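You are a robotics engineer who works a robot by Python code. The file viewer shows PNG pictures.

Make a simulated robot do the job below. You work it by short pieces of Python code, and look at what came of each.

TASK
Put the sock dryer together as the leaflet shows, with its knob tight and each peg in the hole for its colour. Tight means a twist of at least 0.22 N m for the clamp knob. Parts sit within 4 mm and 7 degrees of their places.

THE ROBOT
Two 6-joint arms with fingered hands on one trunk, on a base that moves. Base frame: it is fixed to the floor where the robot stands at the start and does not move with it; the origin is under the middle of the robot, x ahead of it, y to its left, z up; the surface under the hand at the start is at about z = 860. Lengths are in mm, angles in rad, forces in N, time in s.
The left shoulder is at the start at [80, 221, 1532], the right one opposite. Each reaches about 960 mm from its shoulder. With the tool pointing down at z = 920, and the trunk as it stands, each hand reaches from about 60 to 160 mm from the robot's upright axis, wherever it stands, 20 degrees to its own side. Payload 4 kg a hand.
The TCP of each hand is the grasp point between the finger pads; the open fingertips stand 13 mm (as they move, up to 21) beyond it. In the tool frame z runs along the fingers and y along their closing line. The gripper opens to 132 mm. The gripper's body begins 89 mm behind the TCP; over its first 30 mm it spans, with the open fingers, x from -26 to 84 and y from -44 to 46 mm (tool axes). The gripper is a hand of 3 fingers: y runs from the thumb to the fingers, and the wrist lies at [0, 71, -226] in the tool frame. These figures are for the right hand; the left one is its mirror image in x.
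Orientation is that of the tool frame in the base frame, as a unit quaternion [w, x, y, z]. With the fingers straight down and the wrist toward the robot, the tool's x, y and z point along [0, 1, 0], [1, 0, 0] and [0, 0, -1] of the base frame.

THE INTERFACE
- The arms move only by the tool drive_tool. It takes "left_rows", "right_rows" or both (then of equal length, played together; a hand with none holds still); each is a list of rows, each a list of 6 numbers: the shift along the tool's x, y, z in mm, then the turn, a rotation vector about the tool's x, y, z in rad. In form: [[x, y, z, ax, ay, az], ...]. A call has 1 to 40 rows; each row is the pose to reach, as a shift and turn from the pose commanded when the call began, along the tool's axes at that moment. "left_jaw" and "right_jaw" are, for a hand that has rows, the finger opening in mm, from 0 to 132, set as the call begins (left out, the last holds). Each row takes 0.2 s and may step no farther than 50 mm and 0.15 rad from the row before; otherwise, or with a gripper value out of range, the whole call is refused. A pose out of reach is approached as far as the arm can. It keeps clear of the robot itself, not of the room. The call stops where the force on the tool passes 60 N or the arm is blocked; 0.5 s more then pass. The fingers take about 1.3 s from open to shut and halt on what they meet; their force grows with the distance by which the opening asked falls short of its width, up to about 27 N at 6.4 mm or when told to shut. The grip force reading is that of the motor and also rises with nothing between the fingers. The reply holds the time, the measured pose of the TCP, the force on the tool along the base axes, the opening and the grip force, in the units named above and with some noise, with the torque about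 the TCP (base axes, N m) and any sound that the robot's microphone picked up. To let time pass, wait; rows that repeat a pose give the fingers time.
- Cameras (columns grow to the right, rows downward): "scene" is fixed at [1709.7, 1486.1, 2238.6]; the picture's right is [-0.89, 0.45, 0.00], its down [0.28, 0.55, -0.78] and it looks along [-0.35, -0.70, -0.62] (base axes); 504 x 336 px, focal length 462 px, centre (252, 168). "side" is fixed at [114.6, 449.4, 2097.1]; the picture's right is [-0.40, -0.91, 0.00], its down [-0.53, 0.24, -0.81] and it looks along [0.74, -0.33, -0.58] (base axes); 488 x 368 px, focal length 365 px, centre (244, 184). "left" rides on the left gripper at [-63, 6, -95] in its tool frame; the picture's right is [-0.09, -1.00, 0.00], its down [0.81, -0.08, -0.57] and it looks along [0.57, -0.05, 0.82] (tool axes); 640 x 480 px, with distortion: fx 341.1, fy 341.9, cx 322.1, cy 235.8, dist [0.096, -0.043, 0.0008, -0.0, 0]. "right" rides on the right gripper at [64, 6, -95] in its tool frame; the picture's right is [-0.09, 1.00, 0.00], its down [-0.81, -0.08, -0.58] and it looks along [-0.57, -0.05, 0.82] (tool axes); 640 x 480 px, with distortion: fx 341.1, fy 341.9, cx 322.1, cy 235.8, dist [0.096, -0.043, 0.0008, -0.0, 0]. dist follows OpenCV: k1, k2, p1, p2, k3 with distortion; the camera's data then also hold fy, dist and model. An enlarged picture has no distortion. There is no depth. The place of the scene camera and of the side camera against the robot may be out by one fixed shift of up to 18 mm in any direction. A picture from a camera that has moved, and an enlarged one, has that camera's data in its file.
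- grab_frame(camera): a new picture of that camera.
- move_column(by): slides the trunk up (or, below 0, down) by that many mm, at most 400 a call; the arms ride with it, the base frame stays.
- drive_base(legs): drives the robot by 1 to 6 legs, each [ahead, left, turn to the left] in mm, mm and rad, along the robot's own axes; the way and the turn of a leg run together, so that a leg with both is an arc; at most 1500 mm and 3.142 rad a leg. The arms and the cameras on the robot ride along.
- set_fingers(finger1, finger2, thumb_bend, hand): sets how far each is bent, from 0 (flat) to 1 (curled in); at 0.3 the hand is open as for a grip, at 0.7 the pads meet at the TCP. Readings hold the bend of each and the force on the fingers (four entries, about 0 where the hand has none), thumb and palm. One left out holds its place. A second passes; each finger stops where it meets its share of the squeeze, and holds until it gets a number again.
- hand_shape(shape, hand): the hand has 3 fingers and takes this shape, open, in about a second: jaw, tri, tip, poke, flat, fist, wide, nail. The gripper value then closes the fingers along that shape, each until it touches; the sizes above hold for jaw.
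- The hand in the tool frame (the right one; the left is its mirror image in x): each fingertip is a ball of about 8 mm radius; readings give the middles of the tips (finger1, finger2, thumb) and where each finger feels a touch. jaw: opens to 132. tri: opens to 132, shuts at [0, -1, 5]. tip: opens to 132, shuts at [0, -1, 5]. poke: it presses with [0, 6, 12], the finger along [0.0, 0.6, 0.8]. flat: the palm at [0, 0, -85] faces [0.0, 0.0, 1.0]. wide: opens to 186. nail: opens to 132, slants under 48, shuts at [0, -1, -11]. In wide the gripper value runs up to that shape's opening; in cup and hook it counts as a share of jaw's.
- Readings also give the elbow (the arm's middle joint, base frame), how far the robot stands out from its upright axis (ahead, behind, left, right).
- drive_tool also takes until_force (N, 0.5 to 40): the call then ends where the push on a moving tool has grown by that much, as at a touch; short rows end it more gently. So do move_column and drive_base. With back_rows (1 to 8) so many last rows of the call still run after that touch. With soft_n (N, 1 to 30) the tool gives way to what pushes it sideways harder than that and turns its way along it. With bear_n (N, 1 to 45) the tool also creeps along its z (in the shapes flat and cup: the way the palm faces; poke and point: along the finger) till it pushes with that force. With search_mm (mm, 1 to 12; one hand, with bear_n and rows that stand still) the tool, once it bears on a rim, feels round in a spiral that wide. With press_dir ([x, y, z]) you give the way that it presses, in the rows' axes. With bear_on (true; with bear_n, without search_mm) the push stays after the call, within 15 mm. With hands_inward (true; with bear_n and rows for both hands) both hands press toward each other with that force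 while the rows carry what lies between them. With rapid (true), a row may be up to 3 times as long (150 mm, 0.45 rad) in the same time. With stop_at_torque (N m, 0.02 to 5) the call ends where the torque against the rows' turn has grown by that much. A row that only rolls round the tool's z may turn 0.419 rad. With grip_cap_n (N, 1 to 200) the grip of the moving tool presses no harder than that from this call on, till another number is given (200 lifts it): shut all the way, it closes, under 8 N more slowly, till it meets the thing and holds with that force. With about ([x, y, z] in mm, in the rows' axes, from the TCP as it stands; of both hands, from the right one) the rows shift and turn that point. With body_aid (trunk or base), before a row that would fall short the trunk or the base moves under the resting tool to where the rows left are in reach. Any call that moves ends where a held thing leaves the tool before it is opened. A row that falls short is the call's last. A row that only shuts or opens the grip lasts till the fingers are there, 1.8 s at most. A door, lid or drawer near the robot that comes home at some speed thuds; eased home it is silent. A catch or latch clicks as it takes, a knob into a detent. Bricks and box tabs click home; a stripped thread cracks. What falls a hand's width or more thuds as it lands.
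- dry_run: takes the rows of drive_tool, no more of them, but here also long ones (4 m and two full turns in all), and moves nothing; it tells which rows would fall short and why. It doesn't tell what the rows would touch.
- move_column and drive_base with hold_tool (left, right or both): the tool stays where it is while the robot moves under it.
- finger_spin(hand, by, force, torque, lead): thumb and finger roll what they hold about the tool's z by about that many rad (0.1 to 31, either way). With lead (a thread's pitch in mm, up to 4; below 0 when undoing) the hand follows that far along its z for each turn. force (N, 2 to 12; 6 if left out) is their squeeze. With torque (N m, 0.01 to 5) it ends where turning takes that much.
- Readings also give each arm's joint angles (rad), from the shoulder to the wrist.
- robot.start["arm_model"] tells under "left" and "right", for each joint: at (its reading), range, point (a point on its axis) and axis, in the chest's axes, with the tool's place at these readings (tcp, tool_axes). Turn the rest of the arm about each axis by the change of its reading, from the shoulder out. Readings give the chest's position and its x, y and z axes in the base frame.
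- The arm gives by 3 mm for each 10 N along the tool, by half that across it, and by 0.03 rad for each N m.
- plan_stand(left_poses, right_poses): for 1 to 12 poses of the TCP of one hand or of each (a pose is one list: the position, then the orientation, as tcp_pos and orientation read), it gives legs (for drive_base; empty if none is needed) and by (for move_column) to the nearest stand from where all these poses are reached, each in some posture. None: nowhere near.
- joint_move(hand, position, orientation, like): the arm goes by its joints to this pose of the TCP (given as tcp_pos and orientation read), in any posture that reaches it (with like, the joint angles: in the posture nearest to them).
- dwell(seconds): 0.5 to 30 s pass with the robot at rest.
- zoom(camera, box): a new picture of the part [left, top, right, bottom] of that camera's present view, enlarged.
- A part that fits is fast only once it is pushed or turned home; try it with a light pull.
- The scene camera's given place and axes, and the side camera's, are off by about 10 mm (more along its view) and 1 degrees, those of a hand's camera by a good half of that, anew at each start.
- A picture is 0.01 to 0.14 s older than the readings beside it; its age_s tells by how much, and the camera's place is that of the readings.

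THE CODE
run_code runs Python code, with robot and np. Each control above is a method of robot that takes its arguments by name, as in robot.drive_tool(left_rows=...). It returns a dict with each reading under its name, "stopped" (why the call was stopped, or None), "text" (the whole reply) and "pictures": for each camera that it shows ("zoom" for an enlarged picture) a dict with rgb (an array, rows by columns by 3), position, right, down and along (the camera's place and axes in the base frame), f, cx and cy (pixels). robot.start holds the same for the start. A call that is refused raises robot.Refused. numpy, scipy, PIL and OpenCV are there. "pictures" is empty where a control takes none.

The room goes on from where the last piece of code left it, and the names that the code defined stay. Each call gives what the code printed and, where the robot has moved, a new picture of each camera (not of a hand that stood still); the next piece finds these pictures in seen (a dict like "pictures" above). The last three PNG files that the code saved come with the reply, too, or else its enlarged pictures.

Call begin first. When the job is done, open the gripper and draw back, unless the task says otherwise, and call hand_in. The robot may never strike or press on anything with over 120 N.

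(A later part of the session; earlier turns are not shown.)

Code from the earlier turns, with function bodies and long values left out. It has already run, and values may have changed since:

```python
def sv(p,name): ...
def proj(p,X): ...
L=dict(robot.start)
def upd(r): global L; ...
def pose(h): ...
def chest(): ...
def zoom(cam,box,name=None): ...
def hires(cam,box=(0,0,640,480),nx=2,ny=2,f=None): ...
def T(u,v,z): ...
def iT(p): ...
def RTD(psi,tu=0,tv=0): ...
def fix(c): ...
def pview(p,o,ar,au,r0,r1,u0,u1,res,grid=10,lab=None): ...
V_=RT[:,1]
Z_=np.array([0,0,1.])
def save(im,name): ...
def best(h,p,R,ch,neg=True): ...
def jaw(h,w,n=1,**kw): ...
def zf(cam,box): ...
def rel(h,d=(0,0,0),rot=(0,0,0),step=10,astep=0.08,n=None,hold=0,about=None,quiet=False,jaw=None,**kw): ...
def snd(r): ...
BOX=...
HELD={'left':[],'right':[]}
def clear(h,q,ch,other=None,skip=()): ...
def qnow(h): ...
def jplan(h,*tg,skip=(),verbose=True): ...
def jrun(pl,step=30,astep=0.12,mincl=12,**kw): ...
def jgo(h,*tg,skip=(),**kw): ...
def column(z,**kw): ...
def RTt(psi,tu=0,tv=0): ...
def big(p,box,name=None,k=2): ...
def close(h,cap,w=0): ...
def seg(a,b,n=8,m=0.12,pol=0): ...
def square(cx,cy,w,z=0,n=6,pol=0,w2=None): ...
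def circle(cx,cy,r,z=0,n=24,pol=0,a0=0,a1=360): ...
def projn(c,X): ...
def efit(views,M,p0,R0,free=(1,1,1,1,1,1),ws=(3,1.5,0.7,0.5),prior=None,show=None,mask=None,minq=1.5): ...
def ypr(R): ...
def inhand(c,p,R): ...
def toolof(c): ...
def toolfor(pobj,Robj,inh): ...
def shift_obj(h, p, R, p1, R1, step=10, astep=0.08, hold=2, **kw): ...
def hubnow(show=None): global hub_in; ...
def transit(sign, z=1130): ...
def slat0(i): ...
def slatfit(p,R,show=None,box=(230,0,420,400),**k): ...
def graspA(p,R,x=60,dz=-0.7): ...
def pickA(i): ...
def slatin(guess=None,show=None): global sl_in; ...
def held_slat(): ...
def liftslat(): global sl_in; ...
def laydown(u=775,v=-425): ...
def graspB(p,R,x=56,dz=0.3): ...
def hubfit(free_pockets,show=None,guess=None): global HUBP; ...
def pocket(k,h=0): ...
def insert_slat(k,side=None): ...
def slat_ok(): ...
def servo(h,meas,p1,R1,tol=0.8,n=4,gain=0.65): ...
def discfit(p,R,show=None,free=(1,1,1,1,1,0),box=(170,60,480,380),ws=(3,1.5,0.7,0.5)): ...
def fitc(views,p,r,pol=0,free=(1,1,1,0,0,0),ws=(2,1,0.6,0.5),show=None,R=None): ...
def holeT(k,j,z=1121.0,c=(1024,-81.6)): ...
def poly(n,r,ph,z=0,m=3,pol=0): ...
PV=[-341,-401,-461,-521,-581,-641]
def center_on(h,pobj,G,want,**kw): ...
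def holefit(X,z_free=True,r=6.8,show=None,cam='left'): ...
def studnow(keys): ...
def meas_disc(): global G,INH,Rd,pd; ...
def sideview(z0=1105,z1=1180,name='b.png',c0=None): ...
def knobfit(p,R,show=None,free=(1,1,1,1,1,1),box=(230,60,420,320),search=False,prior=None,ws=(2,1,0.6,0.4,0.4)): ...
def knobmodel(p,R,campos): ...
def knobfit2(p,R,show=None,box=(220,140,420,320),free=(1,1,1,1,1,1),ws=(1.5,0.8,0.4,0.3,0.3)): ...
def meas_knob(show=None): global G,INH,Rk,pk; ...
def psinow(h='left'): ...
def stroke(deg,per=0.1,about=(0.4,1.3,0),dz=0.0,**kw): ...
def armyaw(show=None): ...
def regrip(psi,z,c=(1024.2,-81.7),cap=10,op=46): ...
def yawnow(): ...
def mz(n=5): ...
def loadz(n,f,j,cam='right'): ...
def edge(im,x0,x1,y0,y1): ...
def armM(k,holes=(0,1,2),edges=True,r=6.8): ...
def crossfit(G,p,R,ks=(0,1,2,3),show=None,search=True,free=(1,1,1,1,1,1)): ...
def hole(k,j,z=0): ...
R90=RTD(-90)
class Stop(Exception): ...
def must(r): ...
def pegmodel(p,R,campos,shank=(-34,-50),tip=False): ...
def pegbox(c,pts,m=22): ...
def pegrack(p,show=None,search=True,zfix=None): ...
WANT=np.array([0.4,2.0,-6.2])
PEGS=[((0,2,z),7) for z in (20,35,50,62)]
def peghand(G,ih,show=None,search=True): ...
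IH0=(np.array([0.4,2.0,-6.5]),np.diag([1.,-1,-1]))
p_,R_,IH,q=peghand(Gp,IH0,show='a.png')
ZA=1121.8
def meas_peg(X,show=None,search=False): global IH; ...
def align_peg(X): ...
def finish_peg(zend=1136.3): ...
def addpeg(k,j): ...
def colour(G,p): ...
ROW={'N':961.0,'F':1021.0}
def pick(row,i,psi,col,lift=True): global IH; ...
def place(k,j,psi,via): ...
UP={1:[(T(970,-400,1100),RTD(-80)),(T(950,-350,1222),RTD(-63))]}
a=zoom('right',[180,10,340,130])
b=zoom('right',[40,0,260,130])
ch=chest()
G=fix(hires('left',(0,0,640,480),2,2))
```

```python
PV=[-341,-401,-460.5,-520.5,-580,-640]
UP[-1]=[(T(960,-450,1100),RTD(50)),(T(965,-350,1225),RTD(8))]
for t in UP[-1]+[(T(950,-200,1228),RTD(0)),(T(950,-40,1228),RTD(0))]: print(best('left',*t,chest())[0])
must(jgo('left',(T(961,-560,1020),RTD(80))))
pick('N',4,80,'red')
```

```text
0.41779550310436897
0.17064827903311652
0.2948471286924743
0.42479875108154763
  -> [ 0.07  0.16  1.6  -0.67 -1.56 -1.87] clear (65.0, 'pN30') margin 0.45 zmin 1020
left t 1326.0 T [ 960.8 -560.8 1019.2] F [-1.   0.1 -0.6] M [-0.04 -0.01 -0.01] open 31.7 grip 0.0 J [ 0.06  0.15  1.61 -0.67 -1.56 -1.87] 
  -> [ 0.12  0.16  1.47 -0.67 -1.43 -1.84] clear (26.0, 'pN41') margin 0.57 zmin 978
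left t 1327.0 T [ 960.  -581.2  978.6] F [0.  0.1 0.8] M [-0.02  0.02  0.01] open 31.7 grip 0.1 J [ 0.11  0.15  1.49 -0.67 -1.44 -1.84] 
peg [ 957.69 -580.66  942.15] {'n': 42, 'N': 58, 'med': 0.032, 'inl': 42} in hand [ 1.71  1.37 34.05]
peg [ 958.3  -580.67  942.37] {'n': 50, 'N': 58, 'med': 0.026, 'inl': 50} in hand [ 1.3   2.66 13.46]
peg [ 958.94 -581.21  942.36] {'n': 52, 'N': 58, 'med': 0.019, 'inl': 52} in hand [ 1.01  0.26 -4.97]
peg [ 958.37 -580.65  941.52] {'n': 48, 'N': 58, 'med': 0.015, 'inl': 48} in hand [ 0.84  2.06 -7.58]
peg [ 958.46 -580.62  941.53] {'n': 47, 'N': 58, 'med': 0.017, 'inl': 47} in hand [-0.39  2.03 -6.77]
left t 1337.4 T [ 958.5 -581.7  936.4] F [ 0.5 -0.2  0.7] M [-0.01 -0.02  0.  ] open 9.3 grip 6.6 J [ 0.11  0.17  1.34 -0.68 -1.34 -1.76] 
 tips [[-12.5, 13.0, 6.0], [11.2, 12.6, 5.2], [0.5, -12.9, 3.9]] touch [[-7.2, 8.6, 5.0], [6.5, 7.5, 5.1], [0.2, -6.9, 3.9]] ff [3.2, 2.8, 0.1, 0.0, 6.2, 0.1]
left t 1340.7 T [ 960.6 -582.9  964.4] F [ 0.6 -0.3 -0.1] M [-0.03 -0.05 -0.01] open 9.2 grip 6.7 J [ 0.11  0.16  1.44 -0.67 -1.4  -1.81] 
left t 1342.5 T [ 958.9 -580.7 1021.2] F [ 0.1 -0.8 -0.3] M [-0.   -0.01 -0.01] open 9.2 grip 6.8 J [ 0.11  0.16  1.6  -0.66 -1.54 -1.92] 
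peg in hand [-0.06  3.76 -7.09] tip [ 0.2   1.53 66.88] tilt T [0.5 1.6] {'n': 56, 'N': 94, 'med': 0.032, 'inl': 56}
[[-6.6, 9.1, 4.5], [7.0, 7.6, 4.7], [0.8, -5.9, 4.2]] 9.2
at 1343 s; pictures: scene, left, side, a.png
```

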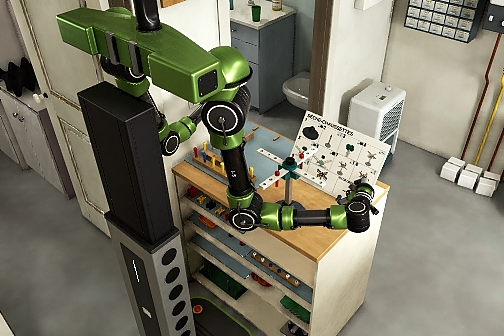

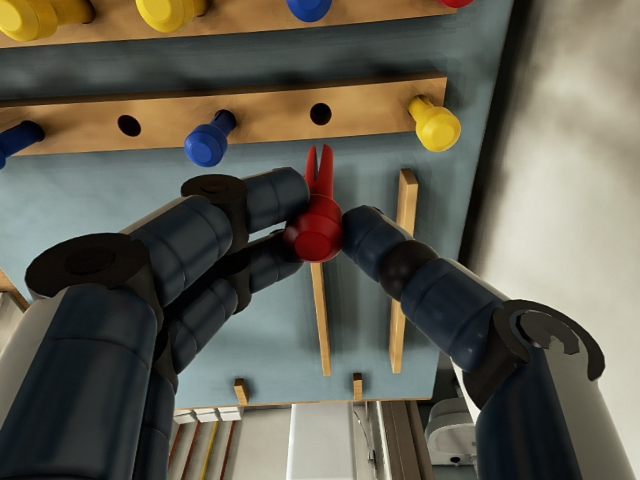

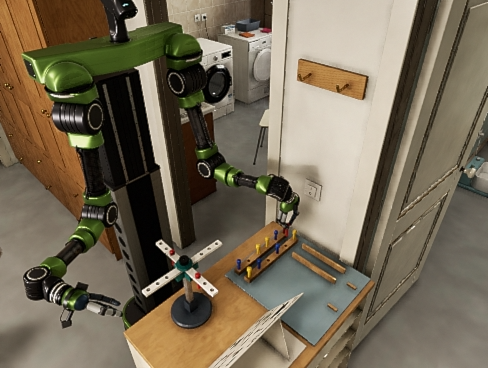

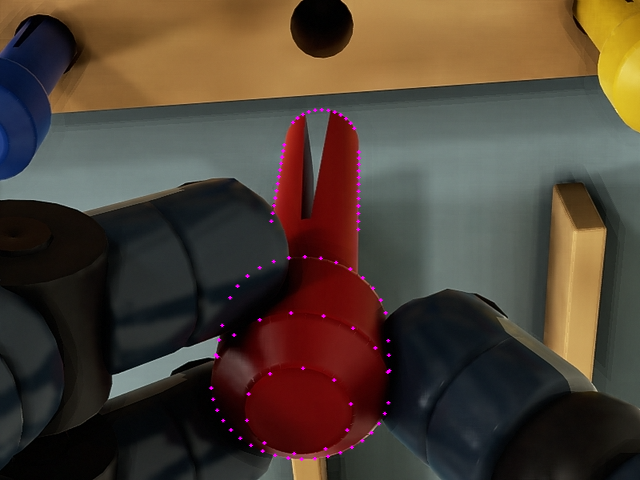

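```python
R0_=RTD(0)
place(1,0,0,[(T(960,-540,1035),RTD(75))]+UP[-1]+[(T(950,-200,1228),R0_),(T(955,-40,1228),R0_)])
```

```text
-> [ 0.02  0.14  1.65 -0.66 -1.57 -1.94] clear (26.0, 'pN314') margin 0.44 zmin 1021
  -> [-0.16  0.12  1.87 -0.58 -1.59 -2.25] clear (26.0, 'pN314') margin 0.42 zmin 1035
  -> [-0.31  0.25  2.12 -0.28 -1.72 -2.83] clear (98.0, 'pN114') margin 0.17 zmin 1100
  -> [-0.59  0.42  1.87 -0.36 -1.67 -2.71] clear (63.0, 'S-v14') margin 0.3 zmin 1225
  -> [-0.83  0.65  1.46 -0.49 -1.59 -2.46] clear (17.0, 'in2014') margin 0.42 zmin 1226
  -> [-0.96  0.59  1.54 -0.56 -1.67 -2.37] clear (26.0, 'S+v14') margin 0.34 zmin 1221
  -> [-0.96  0.58  1.52 -0.55 -1.65 -2.35] clear (14.0, 'S+v14') margin 0.36 zmin 1209
left t 1354.4 T [1025.4   -7.8 1207.8] F [ 0.4 -0.9  1.3] M [-0.01 -0.04 -0.02] open 10.5 grip 7.5 J [-0.97  0.58  1.53 -0.57 -1.65 -2.35] 
peg in hand [ 0.7   3.72 -6.93] tip [-0.83  1.43 67.02] tilt T [2.  1.6] {'n': 56, 'N': 94, 'med': 0.023, 'inl': 55}
numpy/_core/fromnumeric.py:3860: RuntimeWarning: Mean of empty slice.
  return _methods._mean(a, axis=axis, dtype=dtype,
numpy/_core/_methods.py:144: RuntimeWarning: invalid value encountered in scalar divide
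  ret = ret.dtype.type(ret / rcount)
   hole [1026.9   -7.1 1121.8] {'n': 19, 'N': 24, 'med': 0.037, 'inl': 19} tip-hole [-1.27 -1.76 16.75]
left t 1356.1 T [1023.    -8.5 1202.6] F [ 0.4  0.6 -0.3] M [0.03 0.03 0.01] open 10.5 grip 7.8 J [-0.95  0.57  1.53 -0.52 -1.64 -2.35] 
peg in hand [ 0.69  3.71 -6.93] tip [-0.84  1.43 67.02] tilt T [0.2 0. ] {'n': 59, 'N': 94, 'med': 0.034, 'inl': 59}
   hole [1026.3   -6.9 1121.8] {'n': 22, 'N': 24, 'med': 0.032, 'inl': 22} tip-hole [-1.12 -0.82 12.13]
peg in hand [ 0.67  3.95 -6.46] tip [ 0.78  0.31 67.45] tilt T [ 1.2 -1.2] {'n': 53, 'N': 94, 'med': 0.02, 'inl': 53}
   hole [1026.2   -7.8 1121.8] {'n': 23, 'N': 24, 'med': 0.061, 'inl': 21} tip-hole [-1.3   1.03  4.96]
peg in hand [ 0.39  3.99 -6.76] tip [ 0.7   0.3  67.15] tilt T [ 1.3 -1.4] {'n': 60, 'N': 94, 'med': 0.024, 'inl': 60}
   hole [1026.3   -8.1 1121.8] {'n': 21, 'N': 24, 'med': 0.095, 'inl': 21} tip-hole [-1.29  0.88  5.51]
peg in hand [ 0.39  3.98 -6.76] tip [ 0.67  0.33 67.15] tilt T [ 1.3 -1.4] {'n': 59, 'N': 94, 'med': 0.024, 'inl': 59}
   hole [1026.3   -6.7 1121.8] {'n': 21, 'N': 24, 'med': 0.057, 'inl': 20} tip-hole [ 0.29 -0.39  4.68]
left t 1364.7 T [1024.9  -10.8 1181.5] F [-0.5  0.9  0.4] M [ 0.02  0.03 -0.03] open 9.6 grip 8.3 J [-0.96  0.55  1.51 -0.52 -1.61 -2.32] 
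left t 1369.0 T [1024.4   -8.2 1135.9] F [ 0.5 -0.7 -0.6] M [ 0.01  0.04 -0.02] open 8.9 grip 8.2 J [-0.95  0.51  1.43 -0.52 -1.51 -2.27] 
left t 1372.0 T [1024.8   -8.6 1175. ] F [ 1.  -0.5 -0.2] M [0.   0.01 0.  ] open 25.8 grip 0.0 J [-0.96  0.55  1.5  -0.52 -1.59 -2.31] 
peg [1027.43   -7.76 1137.63] {'n': 45, 'N': 58, 'med': 0.024, 'inl': 45} in hand [-0.57  2.   36.42]
placed 1 0 red top 1137.6
at 1372 s; pictures: scene, left, side, a.png, b.png
```

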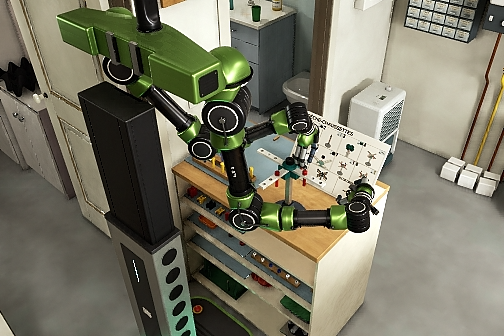

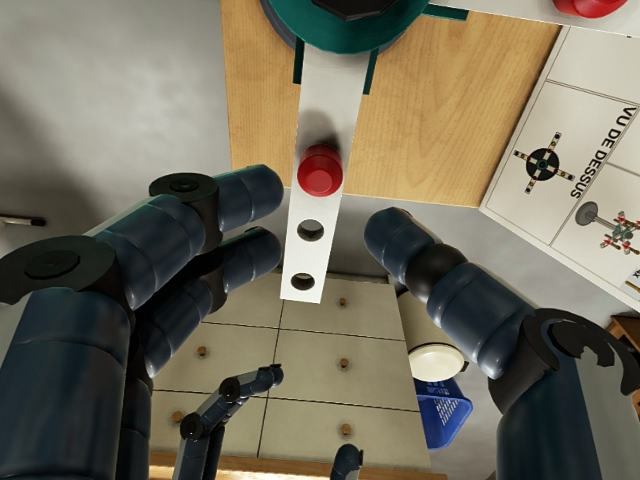

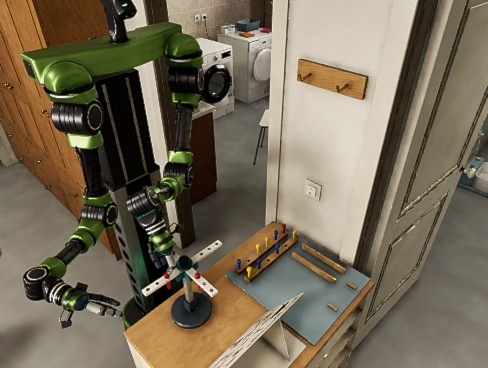

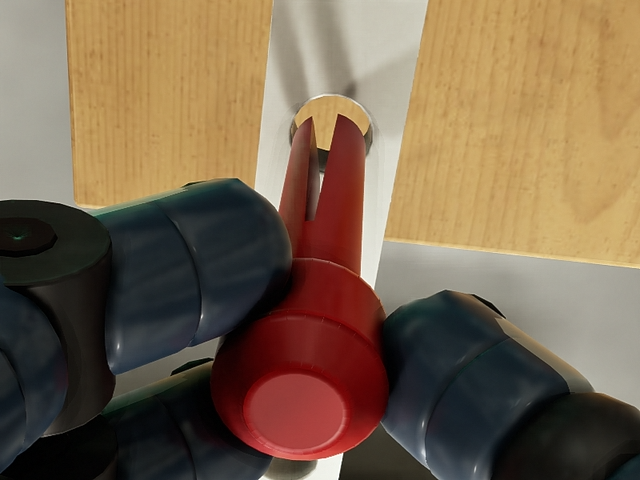

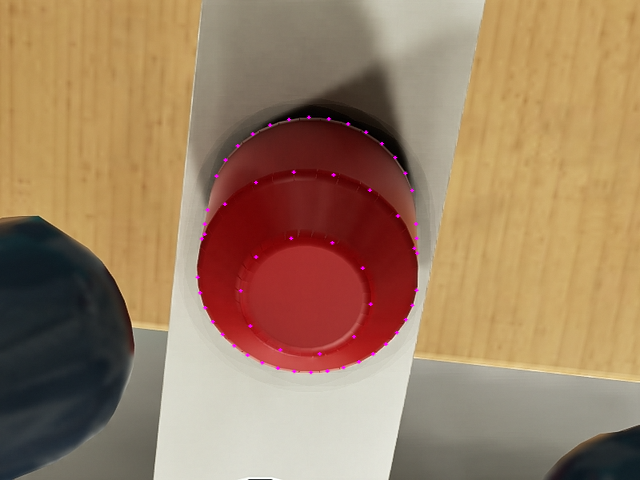

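```python
rel('left',(0,0,40),step=12)
R9=RTD(90)
must(jgo('left',(T(955,-40,1225),R0_),(T(950,-200,1228),R0_),*UP[-1][::-1],(T(1000,-560,1020),RTD(80)),(T(1019,-610,980),R9),left_jaw=28))
must(rel('left',iT(T(1019,-641.5,978)-pose('left')[0]),step=3,hold=2,until_force=2.5))
upd(robot.dwell(seconds=0.6)); print(L['left_mean force']); pp,G,ih,q=pegrack(T(1019,-640,942.3),show='a.png')
sv(zoom('side',[240,170,340,270]),'b.png'); print(clear('left',qnow('left'),chest(),skip=['pF5','pF4']))
```

```text
left t 1373.7 T [1024.8   -9.1 1216.4] F [-0.5 -0.4  0.2] M [0.   0.01 0.  ] open 25.8 grip 0.0 J [-0.95  0.58  1.56 -0.52 -1.68 -2.37] 
  -> [-0.82  0.64  1.46 -0.49 -1.59 -2.46] clear (55.0, 'knob1') margin 0.42 zmin 1215
  -> [-0.58  0.41  1.87 -0.36 -1.67 -2.71] clear (61.0, 'knob1') margin 0.29 zmin 1224
  -> [-0.3   0.25  2.12 -0.28 -1.72 -2.84] clear (95.0, 'S-v0') margin 0.17 zmin 1225
  -> [-0.15  0.13  1.87 -0.58 -1.59 -2.25] clear (123.0, 'S-v0') margin 0.42 zmin 1100
  -> [ 0.08  0.05  1.72 -0.67 -1.57 -1.9 ] clear (66.0, 'pF31') margin 0.44 zmin 1020
  -> [ 0.2   0.05  1.61 -0.68 -1.51 -1.79] clear (25.0, 'pF41') margin 0.5 zmin 980
left t 1380.2 T [1017.2 -610.8  979.4] F [-0.1  0.  -0.3] M [-0.03  0.    0.04] open 26.4 grip 0.1 J [ 0.2   0.04  1.62 -0.68 -1.51 -1.78] 
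left t 1382.9 T [1023.6 -640.5  976.9] F [0.4 0.4 0.6] M [ 0.01  0.04 -0.01] open 26.4 grip 0.0 J [ 0.27  0.05  1.61 -0.67 -1.46 -1.84] 
[-0.07, 0.07, -0.24]
peg [1018.34 -640.98  941.95] {'n': 50, 'N': 58, 'med': 0.018, 'inl': 50} in hand [ 4.53 -0.49 32.11]
(10.0, 'wall6')
at 1384 s; pictures: scene, left, side, a.png, b.png
```

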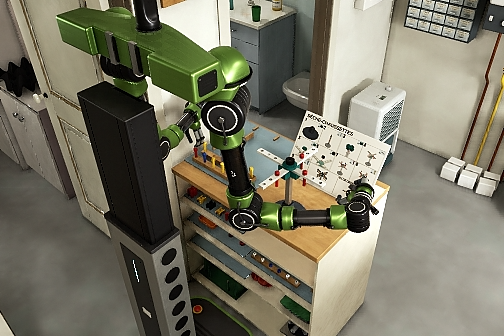

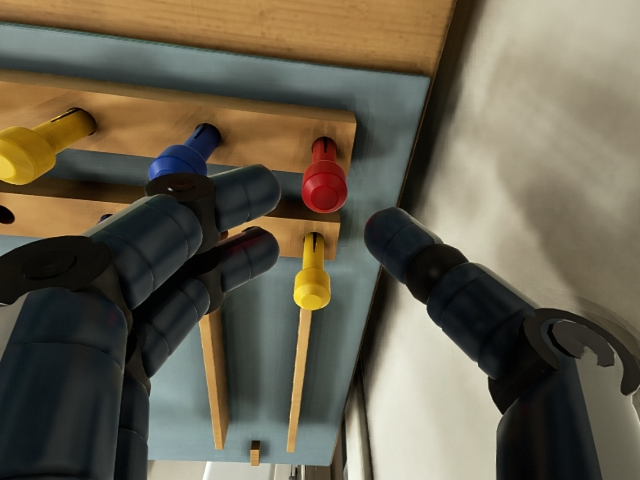

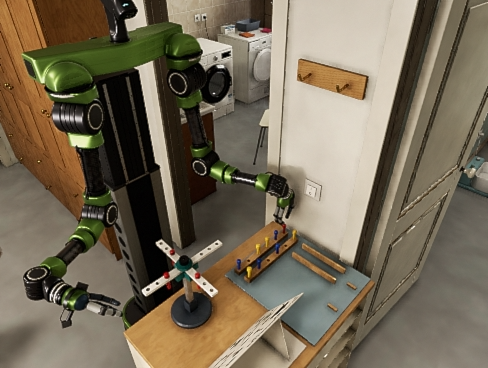

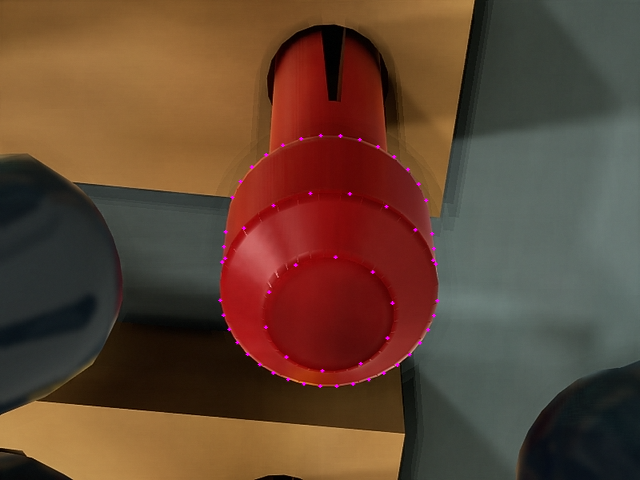

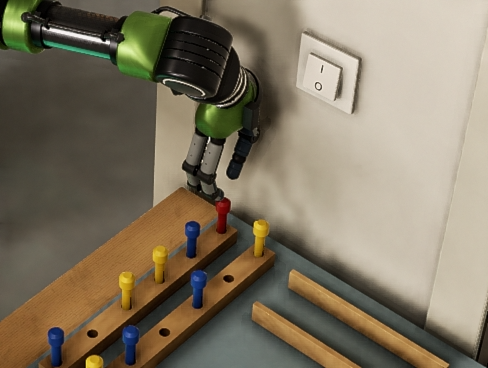

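```python
def pick_here(pp,col,**kw):
    global IH
    pp,G,ih,q=pegrack(pp)
    if q['inl']<30 or colour(G,pp)!=col or abs(pp[2]-942.3)>3: sv(G,'a.png'); raise Stop('peg not found '+colour(G,pp))
    d=center_on('left',pp,G,WANT); must(rel('left',(d[0]*.85,d[1]*.85,-(ih[2]-12)),step=4,hold=3,quiet=True,**kw)); upd(robot.dwell(seconds=0.6)); pp,G,ih,q=pegrack(pp)
    if q['inl']<30 or np.abs(ih[:2]-WANT[:2]).max()>3.5: sv(G,'a.png'); raise Stop('off')
    d=center_on('left',pp,G,WANT); must(rel('left',(d[0]*.7,d[1]*.7,-(ih[2]-WANT[2])),step=3,hold=3,quiet=True,**kw)); upd(robot.dwell(seconds=0.6)); pp,G,ih,q=pegrack(pp)
    for n in range(3):
        if np.abs(ih-WANT).max()<1.2: break
        d=center_on('left',pp,G,WANT); must(rel('left',(d[0]*.65,d[1]*.65,-(ih[2]-WANT[2])*.65),step=2,hold=3,quiet=True,**kw)); upd(robot.dwell(seconds=0.6)); pp,G,ih,q=pegrack(pp)
    if q['inl']<30 or np.abs(ih-WANT).max()>1.8: sv(G,'a.png'); raise Stop('off2')
    close('left',8)
    if not 8<L['left_opening']<13.5: raise Stop('grip')
    must(rel('left',(0,0,29),step=2,until_force=4)); HELD['left']=PEGS
def gripcheck():
    global IH
    upd(robot.dwell(seconds=0.6)); G=zf('left',(215,105,425,270)); p,R,IH,q=peghand(G,IH0,show='a.png'); print(L['left_touch'],L['left_opening'],'tip z',round((p-R[:,2]*74)[2],1))
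    if q['inl']<35 or not -9<IH[0][2]<-4.0 or np.degrees(np.linalg.norm(R[:2,2]))>5: raise Stop('grip check')
BOX.pop('pF5')
pick_here(pp,'red',until_force=3); gripcheck()
must(rel('left',(0,12,22),step=4,until_force=3)); must(rel('left',(0,10,36),step=5,until_force=3)); gripcheck()
```

```text
peg [1018.34 -640.98  941.98] {'n': 49, 'N': 58, 'med': 0.021, 'inl': 49} in hand [ 4.53 -0.49 32.08]
peg [1018.37 -640.09  942.31] {'n': 45, 'N': 58, 'med': 0.02, 'inl': 45} in hand [ 0.94  0.79 11.7 ]
peg [1016.85 -641.22  941.67] {'n': 48, 'N': 58, 'med': 0.034, 'inl': 48} in hand [ 0.88  3.19 -5.14]
left t 1390.9 T [1018.7 -643.5  938.4] F [0.6 0.1 0.3] M [ 0.01 -0.03 -0.01] open 10.0 grip 8.1 J [ 0.28  0.07  1.48 -0.68 -1.37 -1.77] 
 tips [[-11.7, 12.9, 5.8], [12.0, 14.9, 5.4], [-0.2, -12.4, 3.8]] touch [[-6.0, 10.0, 5.0], [6.6, 10.4, 5.7], [0.7, -6.3, 3.3]] ff [3.7, 4.4, 0.0, 0.0, 7.7, 0.1]
left t 1394.5 T [1019.8 -641.7  967.8] F [-0.1 -0.2 -0.3] M [ 0.04 -0.01  0.  ] open 9.0 grip 7.8 J [ 0.27  0.06  1.57 -0.67 -1.44 -1.82] 
peg in hand [ 1.35  4.12 -5.56] tip [ 0.64  3.16 68.43] tilt T [-0.7  0.5] {'n': 54, 'N': 94, 'med': 0.038, 'inl': 54}
[[-5.6, 9.7, 5.2], [7.2, 9.9, 4.7], [1.2, -6.4, 4.4]] 9.0 tip z 897.7
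left t 1396.9 T [1019.7 -629.2  989.7] F [ 0.2 -0.9 -0.1] M [0. 0. 0.] open 9.0 grip 7.9 J [ 0.25  0.05  1.64 -0.67 -1.51 -1.84] 
left t 1399.0 T [1019.3 -620.5 1025.3] F [0.2 0.5 0.1] M [0.04 0.01 0.  ] open 9.0 grip 8.3 J [ 0.22  0.05  1.75 -0.68 -1.61 -1.89] 
peg in hand [ 1.16  4.12 -5.87] tip [ 0.58  3.23 68.12] tilt T [-0.5  0.4] {'n': 60, 'N': 94, 'med': 0.028, 'inl': 60}
[[-5.8, 8.8, 4.9], [6.8, 9.5, 5.0], [1.3, -5.4, 4.2]] 9.0 tip z 956.0
at 1400 s; pictures: scene, left, side, a.png
```

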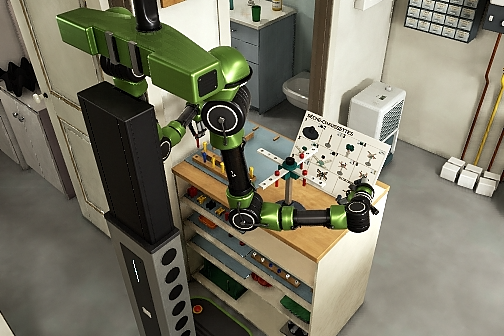

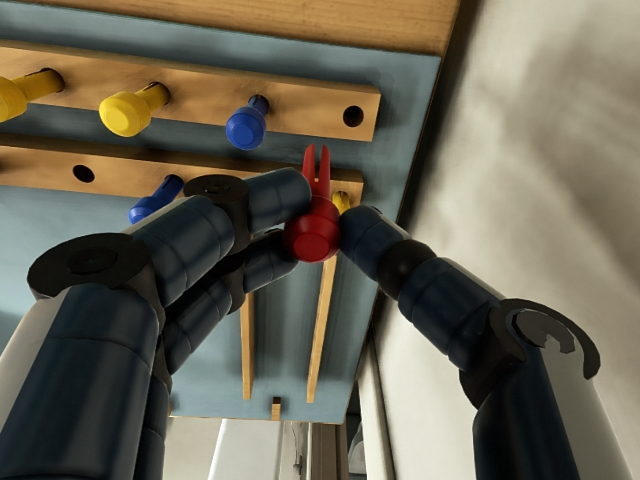

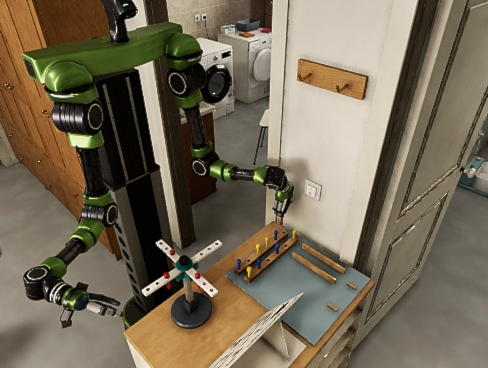

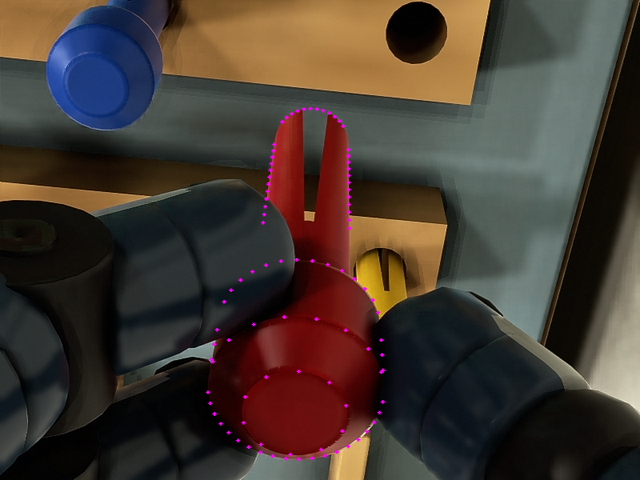

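```python
place(3,0,0,[(T(1005,-560,1040),RTD(78))]+UP[-1]+[(T(1000,-230,1225),RTD(3))])
```

```text
-> [ 0.07  0.04  1.79 -0.66 -1.6  -1.96] clear (22.0, 'pF414') margin 0.41 zmin 1025
  -> [-0.16  0.12  1.87 -0.58 -1.59 -2.25] clear (33.0, 'pF414') margin 0.42 zmin 1040
  -> [-0.31  0.25  2.12 -0.28 -1.72 -2.83] clear (98.0, 'pN114') margin 0.17 zmin 1100
  -> [-0.6   0.29  2.06 -0.41 -1.75 -2.68] clear (32.0, 'S-v14') margin 0.26 zmin 1225
  -> [-0.76  0.34  1.96 -0.46 -1.74 -2.6 ] clear (28.0, 'S-v14') margin 0.27 zmin 1221
  -> [-0.76  0.33  1.95 -0.46 -1.71 -2.58] clear (16.0, 'S-v14') margin 0.29 zmin 1209
left t 1408.4 T [1017.9 -156.6 1207.8] F [0.  0.5 0.4] M [ 0.01 -0.    0.02] open 9.3 grip 8.3 J [-0.76  0.33  1.95 -0.47 -1.72 -2.58] 
peg in hand [ 1.16  3.71 -6.07] tip [ 0.83  2.48 67.92] tilt T [0.8 0.3] {'n': 53, 'N': 94, 'med': 0.023, 'inl': 53}
   hole [1020.6 -155.8 1121.8] {'n': 20, 'N': 24, 'med': 0.032, 'inl': 20} tip-hole [-0.77 -0.93 16.7 ]
peg in hand [ 1.67  3.7  -5.55] tip [ 0.98  2.46 68.44] tilt T [0.8 0.7] {'n': 57, 'N': 94, 'med': 0.021, 'inl': 57}
   hole [1020.8 -156.1 1121.8] {'n': 20, 'N': 24, 'med': 0.017, 'inl': 20} tip-hole [-0.02  0.27  5.7 ]
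left t 1414.1 T [1019.1 -156.5 1184.2] F [-0.6  0.2  0.8] M [-0.   -0.01  0.02] open 9.3 grip 7.6 J [-0.77  0.29  1.92 -0.46 -1.66 -2.55] 
left t 1418.6 T [1018.8 -156.7 1136.3] F [-0.6 -1.3  2.8] M [-0.07 -0.03  0.  ] open 9.3 grip 7.9 J [-0.77  0.23  1.85 -0.46 -1.54 -2.49] 
left t 1422.0 T [1018.1 -157.5 1175.5] F [ 0.1 -0.   0.2] M [ 0.01 -0.01 -0.03] open 25.5 grip 0.0 J [-0.76  0.28  1.91 -0.46 -1.64 -2.54] 
peg [1020.69 -154.51 1137.13] {'n': 43, 'N': 58, 'med': 0.015, 'inl': 43} in hand [ 2.46  2.65 36.29]
placed 3 0 red top 1137.1
at 1423 s; pictures: scene, left, side, a.png, b.png
```

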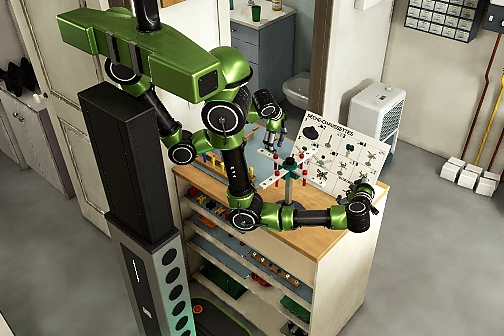

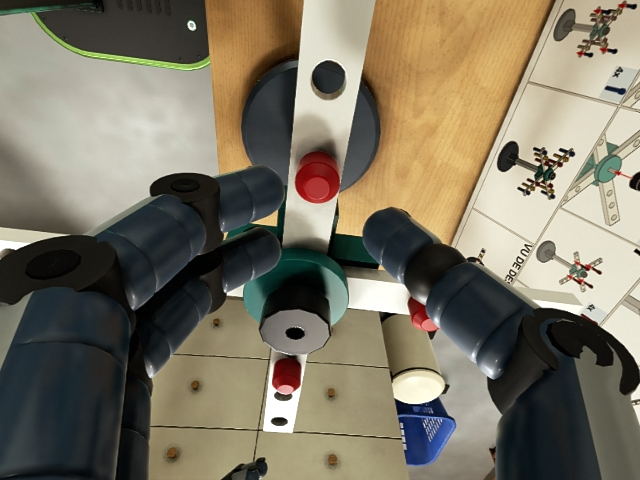

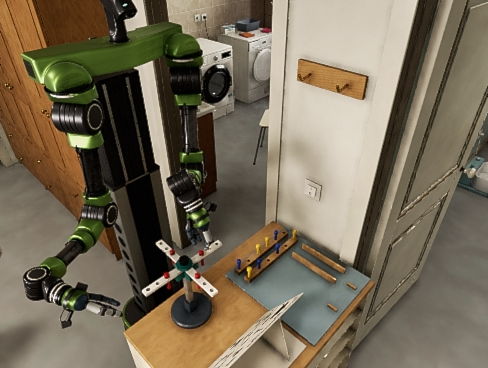

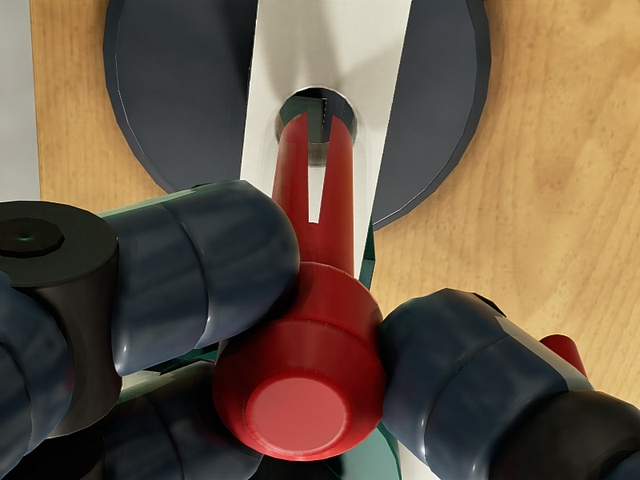

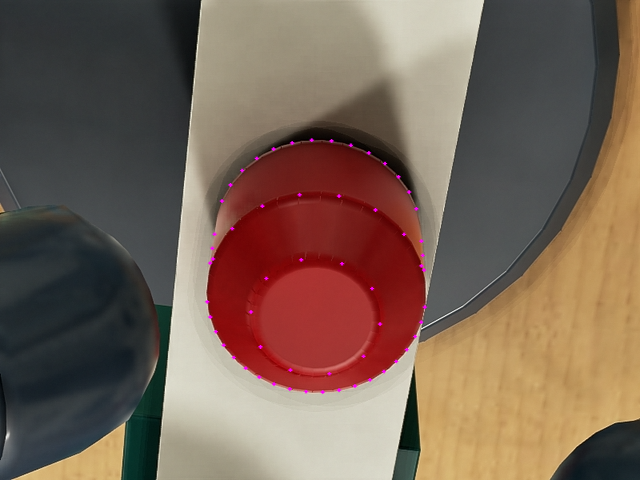

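```python
jaw('left',28,n=2); pt,Rt=pose('left')
c=robot.grab_frame(camera='right')['pictures']['right']; Zr=zf('right',pegbox(c,[pt-Rt[:,2]*280,pt+Rt[:,2]*20,pt-Rt[:,2]*100-Rt[:,1]*70],m=30))
save(pview(Zr,pt,Rt[:,1],-Rt[:,2],-110,160,-20,300,0.4,grid=10,lab=20),'a.png')
```

```text
left t 1423.1 T [1018.2 -157.6 1175.7] F [-0.5  0.5 -0.1] M [-0.01 -0.01  0.03] open 27.0 grip 0.1 J [-0.76  0.28  1.91 -0.46 -1.64 -2.54]
at 1423 s; pictures: scene, side, a.png
```

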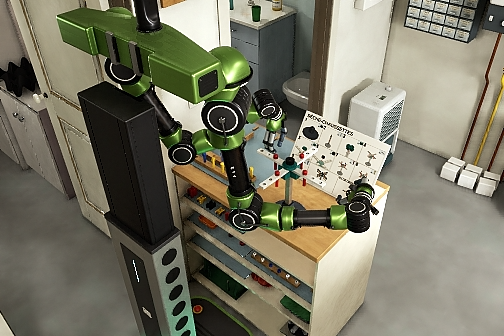

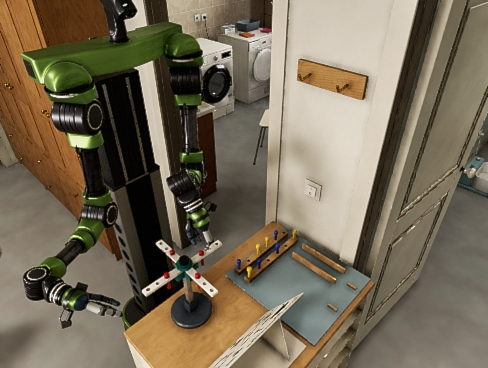

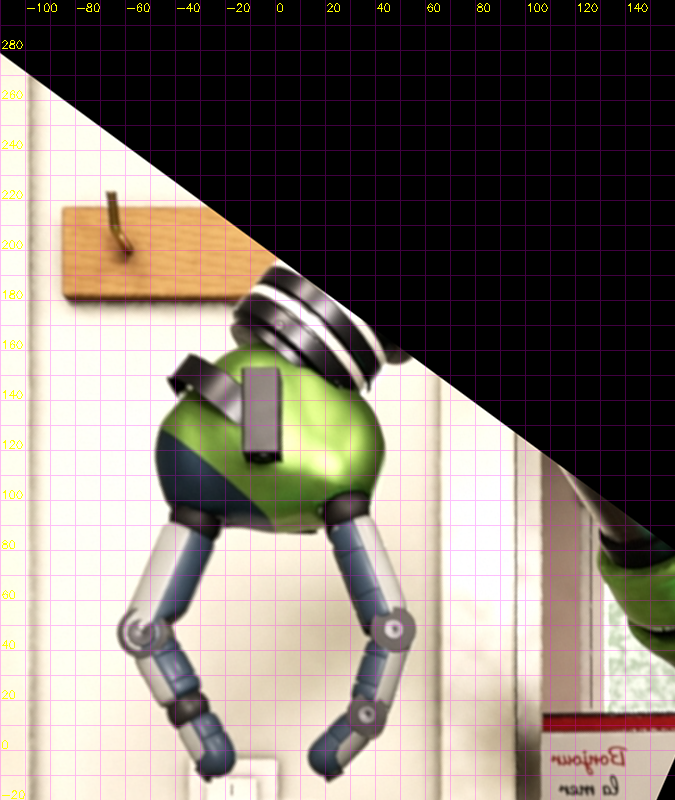

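```python
SW0=zoom('side',[295,172,335,207])
rel('left',(0,0,45),step=12)
must(jgo('left',(T(1000,-230,1225),RTD(3)),*UP[-1][::-1],(T(959,-570,1010),RTD(85)),(T(958.5,-595,962),R9),left_jaw=28))
upd(robot.dwell(seconds=0.6)); pp,G,ih,q=pegrack(T(958.5,-640.5,942.3))
must(rel('left',iT(pp+Z_*19-V_*0.5-pose('left')[0]),step=3,hold=2,until_force=2.0))
upd(robot.dwell(seconds=0.6)); print(L['left_mean force']); pp,G,ih,q=pegrack(pp,show='a.png')
sv(zoom('side',[255,160,345,250]),'b.png')
```

```text
left t 1424.4 T [1019.5 -156.7 1220.8] F [ 0.8 -0.3  0.2] M [ 0.   -0.02  0.  ] open 26.9 grip 0.1 J [-0.76  0.34  1.97 -0.47 -1.75 -2.6 ] 
  -> [-0.6   0.29  2.06 -0.4  -1.75 -2.69] clear (64.0, 'knob0') margin 0.26 zmin 1220
  -> [-0.3   0.25  2.12 -0.28 -1.72 -2.84] clear (85.0, 'in300') margin 0.17 zmin 1225
  -> [-0.15  0.13  1.87 -0.58 -1.59 -2.25] clear (122.0, 'S-v0') margin 0.42 zmin 1100
  -> [ 0.09  0.18  1.53 -0.68 -1.57 -1.8 ] clear (58.0, 'pN30') margin 0.44 zmin 1010
  -> [ 0.14  0.21  1.35 -0.69 -1.48 -1.68] clear (14.0, 'pN52') margin 0.53 zmin 962
left t 1429.8 T [ 958.3 -595.5  959.6] F [-0.5  0.1 -0.4] M [-0.02  0.05  0.02] open 26.9 grip 0.1 J [ 0.14  0.2   1.36 -0.69 -1.48 -1.68] 
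peg [ 957.65 -639.74  942.22] {'n': 47, 'N': 58, 'med': 0.017, 'inl': 47} in hand [ -0.09 -43.12  15.47]
left t 1434.0 T [ 959.5 -638.8  962.9] F [-0.5  0.5 -0.6] M [0.03 0.03 0.  ] open 26.9 grip 0.2 J [ 0.23  0.23  1.35 -0.68 -1.43 -1.75] 
[-0.38, 0.59, 0.39]
peg [ 958.67 -640.15  941.98] {'n': 55, 'N': 58, 'med': 0.013, 'inl': 55} in hand [ 0.12 -0.07 19.1 ]
at 1435 s; pictures: scene, left, side, a.png, b.png
```

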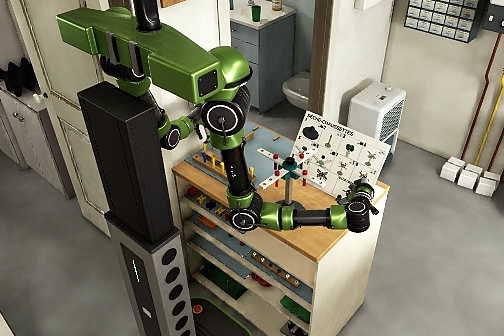

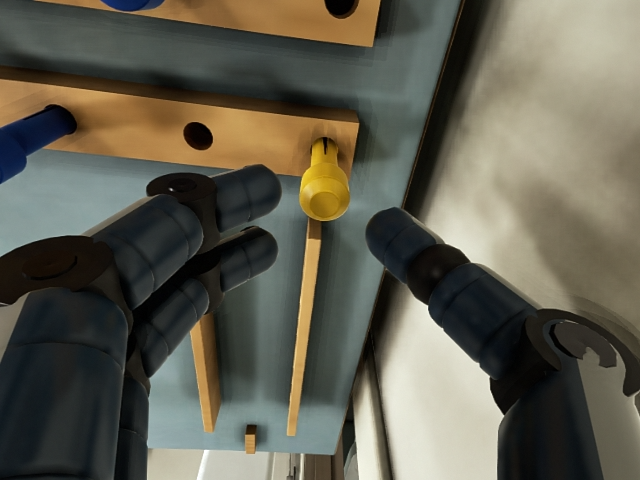

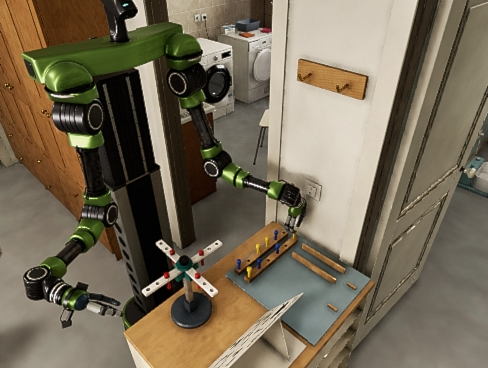

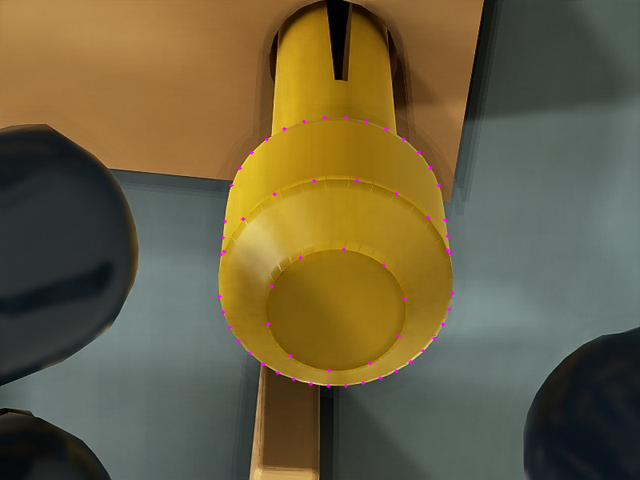

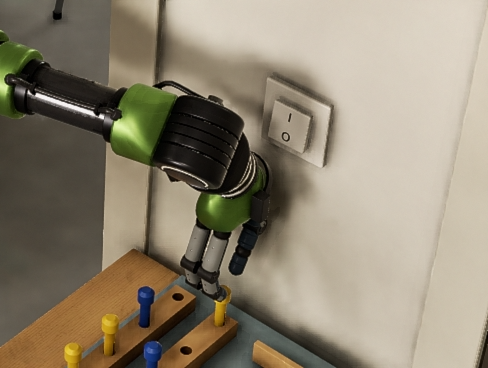

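```python
BOX.pop('pN5')
pick_here(pp,'yellow',until_force=3); gripcheck()
must(rel('left',(0,50,4),step=4,until_force=2.5)); must(rel('left',(0,5,55),step=8,hold=1)); gripcheck()
save(np.hstack([SW0['rgb'],zoom('side',[295,172,335,207])['rgb']]),'b.png')
```

```text
peg [ 958.69 -640.14  942.01] {'n': 56, 'N': 58, 'med': 0.012, 'inl': 56} in hand [ 0.1  -0.06 19.08]
peg [ 957.95 -640.53  942.03] {'n': 50, 'N': 58, 'med': 0.015, 'inl': 50} in hand [ 0.29  1.51 11.55]
peg [ 957.73 -640.76  942.31] {'n': 52, 'N': 58, 'med': 0.016, 'inl': 52} in hand [ 0.75  1.85 -7.56]
peg [ 958.49 -641.03  941.89] {'n': 50, 'N': 58, 'med': 0.013, 'inl': 50} in hand [ 0.44  2.32 -6.13]
left t 1442.7 T [ 958.5 -641.9  937.7] F [0.5 0.1 1.2] M [ 0.02 -0.02  0.01] open 10.4 grip 8.1 J [ 0.24  0.24  1.25 -0.69 -1.36 -1.7 ] 
 tips [[-12.0, 13.6, 5.2], [12.0, 13.8, 5.4], [0.5, -12.8, 4.0]] touch [[-6.9, 10.3, 4.7], [7.2, 11.0, 5.4], [1.1, -5.8, 3.5]] ff [4.2, 3.9, 0.0, 0.0, 8.2, 0.1]
left t 1446.2 T [ 959.  -640.9  967.7] F [-0.3  0.1 -1.1] M [ 0.   -0.02  0.01] open 8.7 grip 7.9 J [ 0.23  0.22  1.36 -0.68 -1.44 -1.76] 
peg in hand [ 0.54  4.14 -6.68] tip [ 0.92  3.59 67.31] tilt T [-0.1  0.4] {'n': 60, 'N': 94, 'med': 0.008, 'inl': 60}
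[[-6.5, 9.8, 5.3], [6.6, 11.6, 5.2], [1.4, -6.2, 5.3]] 8.7 tip z 898.6
left t 1450.2 T [ 959.2 -590.9  971.8] F [-0.4  0.1 -0.2] M [ 0.02  0.   -0.02] open 8.7 grip 7.7 J [ 0.13  0.2   1.41 -0.69 -1.52 -1.69] 
left t 1452.1 T [ 959.4 -586.  1026.1] F [-0.4  0.4 -0.2] M [ 0.01 -0.   -0.02] open 8.4 grip 5.8 J [ 0.12  0.2   1.57 -0.7  -1.65 -1.79] 
peg in hand [ 0.82  4.61 -6.53] tip [-0.43  2.15 67.42] tilt T [-1.3  1.9] {'n': 65, 'N': 94, 'med': 0.016, 'inl': 65}
[[-7.4, 10.6, 4.8], [7.0, 11.3, 5.0], [1.2, -5.9, 4.6]] 8.4 tip z 957.0
at 1453 s; pictures: scene, left, side, a.png, b.png
```

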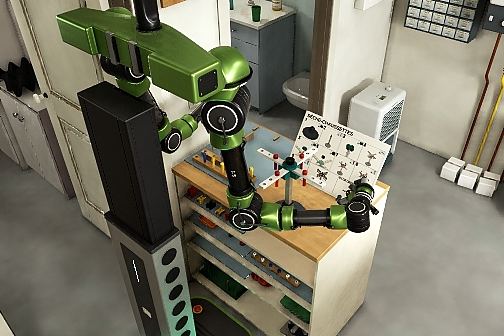

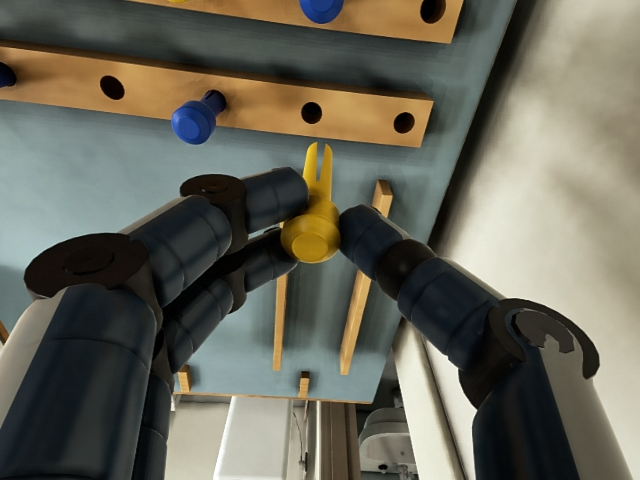

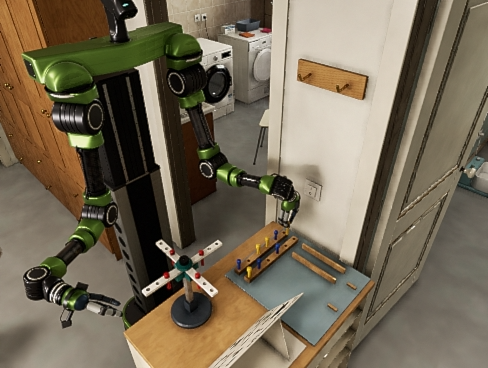

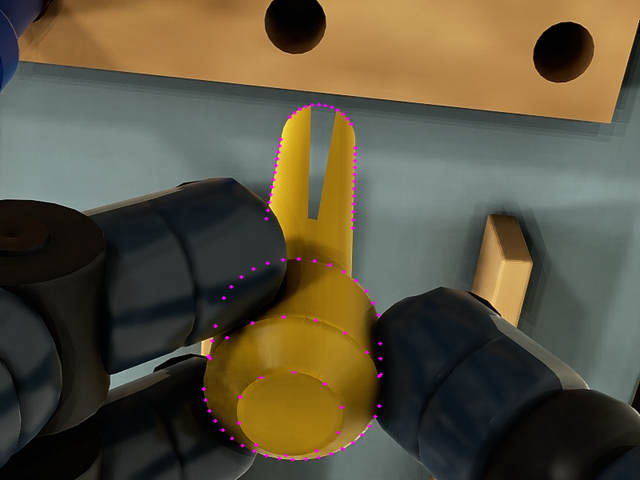

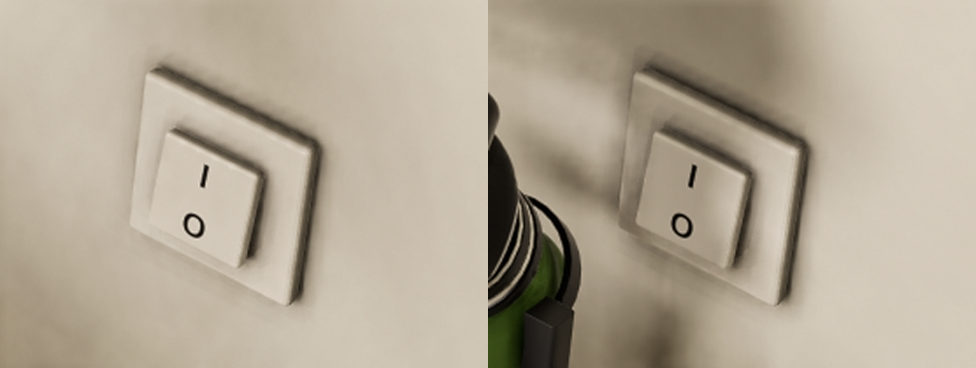

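```python
print(L['left_fingertips'],L['left_finger forces']); upd(robot.dwell(seconds=2)); print(L['left_fingertips'],L['left_finger forces'],L['left_opening']); gripcheck()
def finish_peg(zend=1137.2):
    z=pose('left')[0][2]; r=rel('left',(0,0,zend-z),step=2.5,until_force=2.5,hold=1)
    z=pose('left')[0][2]
    if z>zend+4.5: print('stopped high',z,r['stopped']); raise Stop('high')
    r=upd(robot.drive_tool(left_rows=[[0]*6]*3,left_jaw=26)); snd(r); HELD['left']=[]
    r=rel('left',(0,0,40),step=8,hold=1); snd(r)
if L['left_gripper_force']>4: place(3,1,0,[(T(960,-540,1040),RTD(75))]+UP[-1]+[(T(1000,-250,1225),RTD(3))])
```

```text
[[-12.1, 13.5, 5.3], [12.3, 15.1, 6.0], [0.0, -13.0, 4.0]] [4.2, 3.3, 0.0, 0.0, 6.0, 0.0]
[[-12.1, 13.5, 5.3], [12.3, 15.1, 6.0], [0.0, -13.0, 4.0]] [4.2, 3.2, 0.0, 0.0, 6.1, 0.0] 8.4
peg in hand [ 0.83  4.61 -6.52] tip [-0.44  2.14 67.43] tilt T [-1.4  1.9] {'n': 64, 'N': 94, 'med': 0.013, 'inl': 64}
[[-7.1, 9.5, 5.1], [7.3, 10.3, 5.2], [1.3, -6.4, 5.7]] 8.4 tip z 957.0
  -> [ 0.02  0.15  1.66 -0.66 -1.58 -1.94] clear (31.0, 'pN314') margin 0.43 zmin 1026
  -> [-0.16  0.13  1.87 -0.58 -1.59 -2.25] clear (31.0, 'pN314') margin 0.42 zmin 1040
  -> [-0.31  0.25  2.12 -0.29 -1.72 -2.83] clear (98.0, 'pN114') margin 0.17 zmin 1100
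  -> [-0.56  0.27  2.09 -0.38 -1.75 -2.72] clear (33.0, 'S-v14') margin 0.26 zmin 1225
  -> [-0.7   0.3   2.04 -0.43 -1.75 -2.65] clear (26.0, 'in3014') margin 0.26 zmin 1221
  -> [-0.7   0.28  2.02 -0.43 -1.72 -2.64] clear (16.0, 'S-v14') margin 0.29 zmin 1209
left t 1463.5 T [1022.7 -195.6 1207.5] F [-0.5 -0.7 -0.1] M [-0.01  0.02  0.04] open 9.1 grip 7.6 J [-0.71  0.26  2.05 -0.44 -1.72 -2.64] 
peg in hand [ 0.65  4.27 -6.87] tip [ 1.11  2.92 67.12] tilt T [ 1.2 -0. ] {'n': 57, 'N': 94, 'med': 0.021, 'inl': 57}
   hole [1020.3 -191.5 1121.8] {'n': 20, 'N': 24, 'med': 0.031, 'inl': 20} tip-hole [ 4.46 -2.64 16.94]
peg in hand [ 0.62  4.28 -6.91] tip [ 1.13  2.94 67.08] tilt T [ 1.2 -0. ] {'n': 60, 'N': 94, 'med': 0.016, 'inl': 60}
   hole [1019.5 -191.5 1121.8] {'n': 19, 'N': 24, 'med': 0.022, 'inl': 19} tip-hole [-1.01  0.1   5.92]
left t 1469.3 T [1018.2 -192.  1184.3] F [ 0.4 -0.6 -1. ] M [ 0.03 -0.01  0.02] open 9.1 grip 7.8 J [-0.7   0.24  2.   -0.44 -1.66 -2.61] 
left t 1473.6 T [1018.7 -192.4 1135.7] F [0.1 0.6 0.8] M [ 0.01 -0.01  0.02] open 10.1 grip 8.0 J [-0.7   0.18  1.93 -0.44 -1.53 -2.55] 
left t 1476.8 T [1018.7 -189.5 1176.3] F [-0.  -0.3  0.6] M [0.01 0.04 0.  ] open 26.3 grip 0.0 J [-0.71  0.22  1.99 -0.44 -1.64 -2.6 ] 
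peg [1020.56 -189.97 1138.12] {'n': 48, 'N': 58, 'med': 0.019, 'inl': 47} in hand [-0.09  2.91 35.38]
placed 3 1 yellow top 1138.1
at 1477 s; pictures: scene, left, side, a.png, b.png
```

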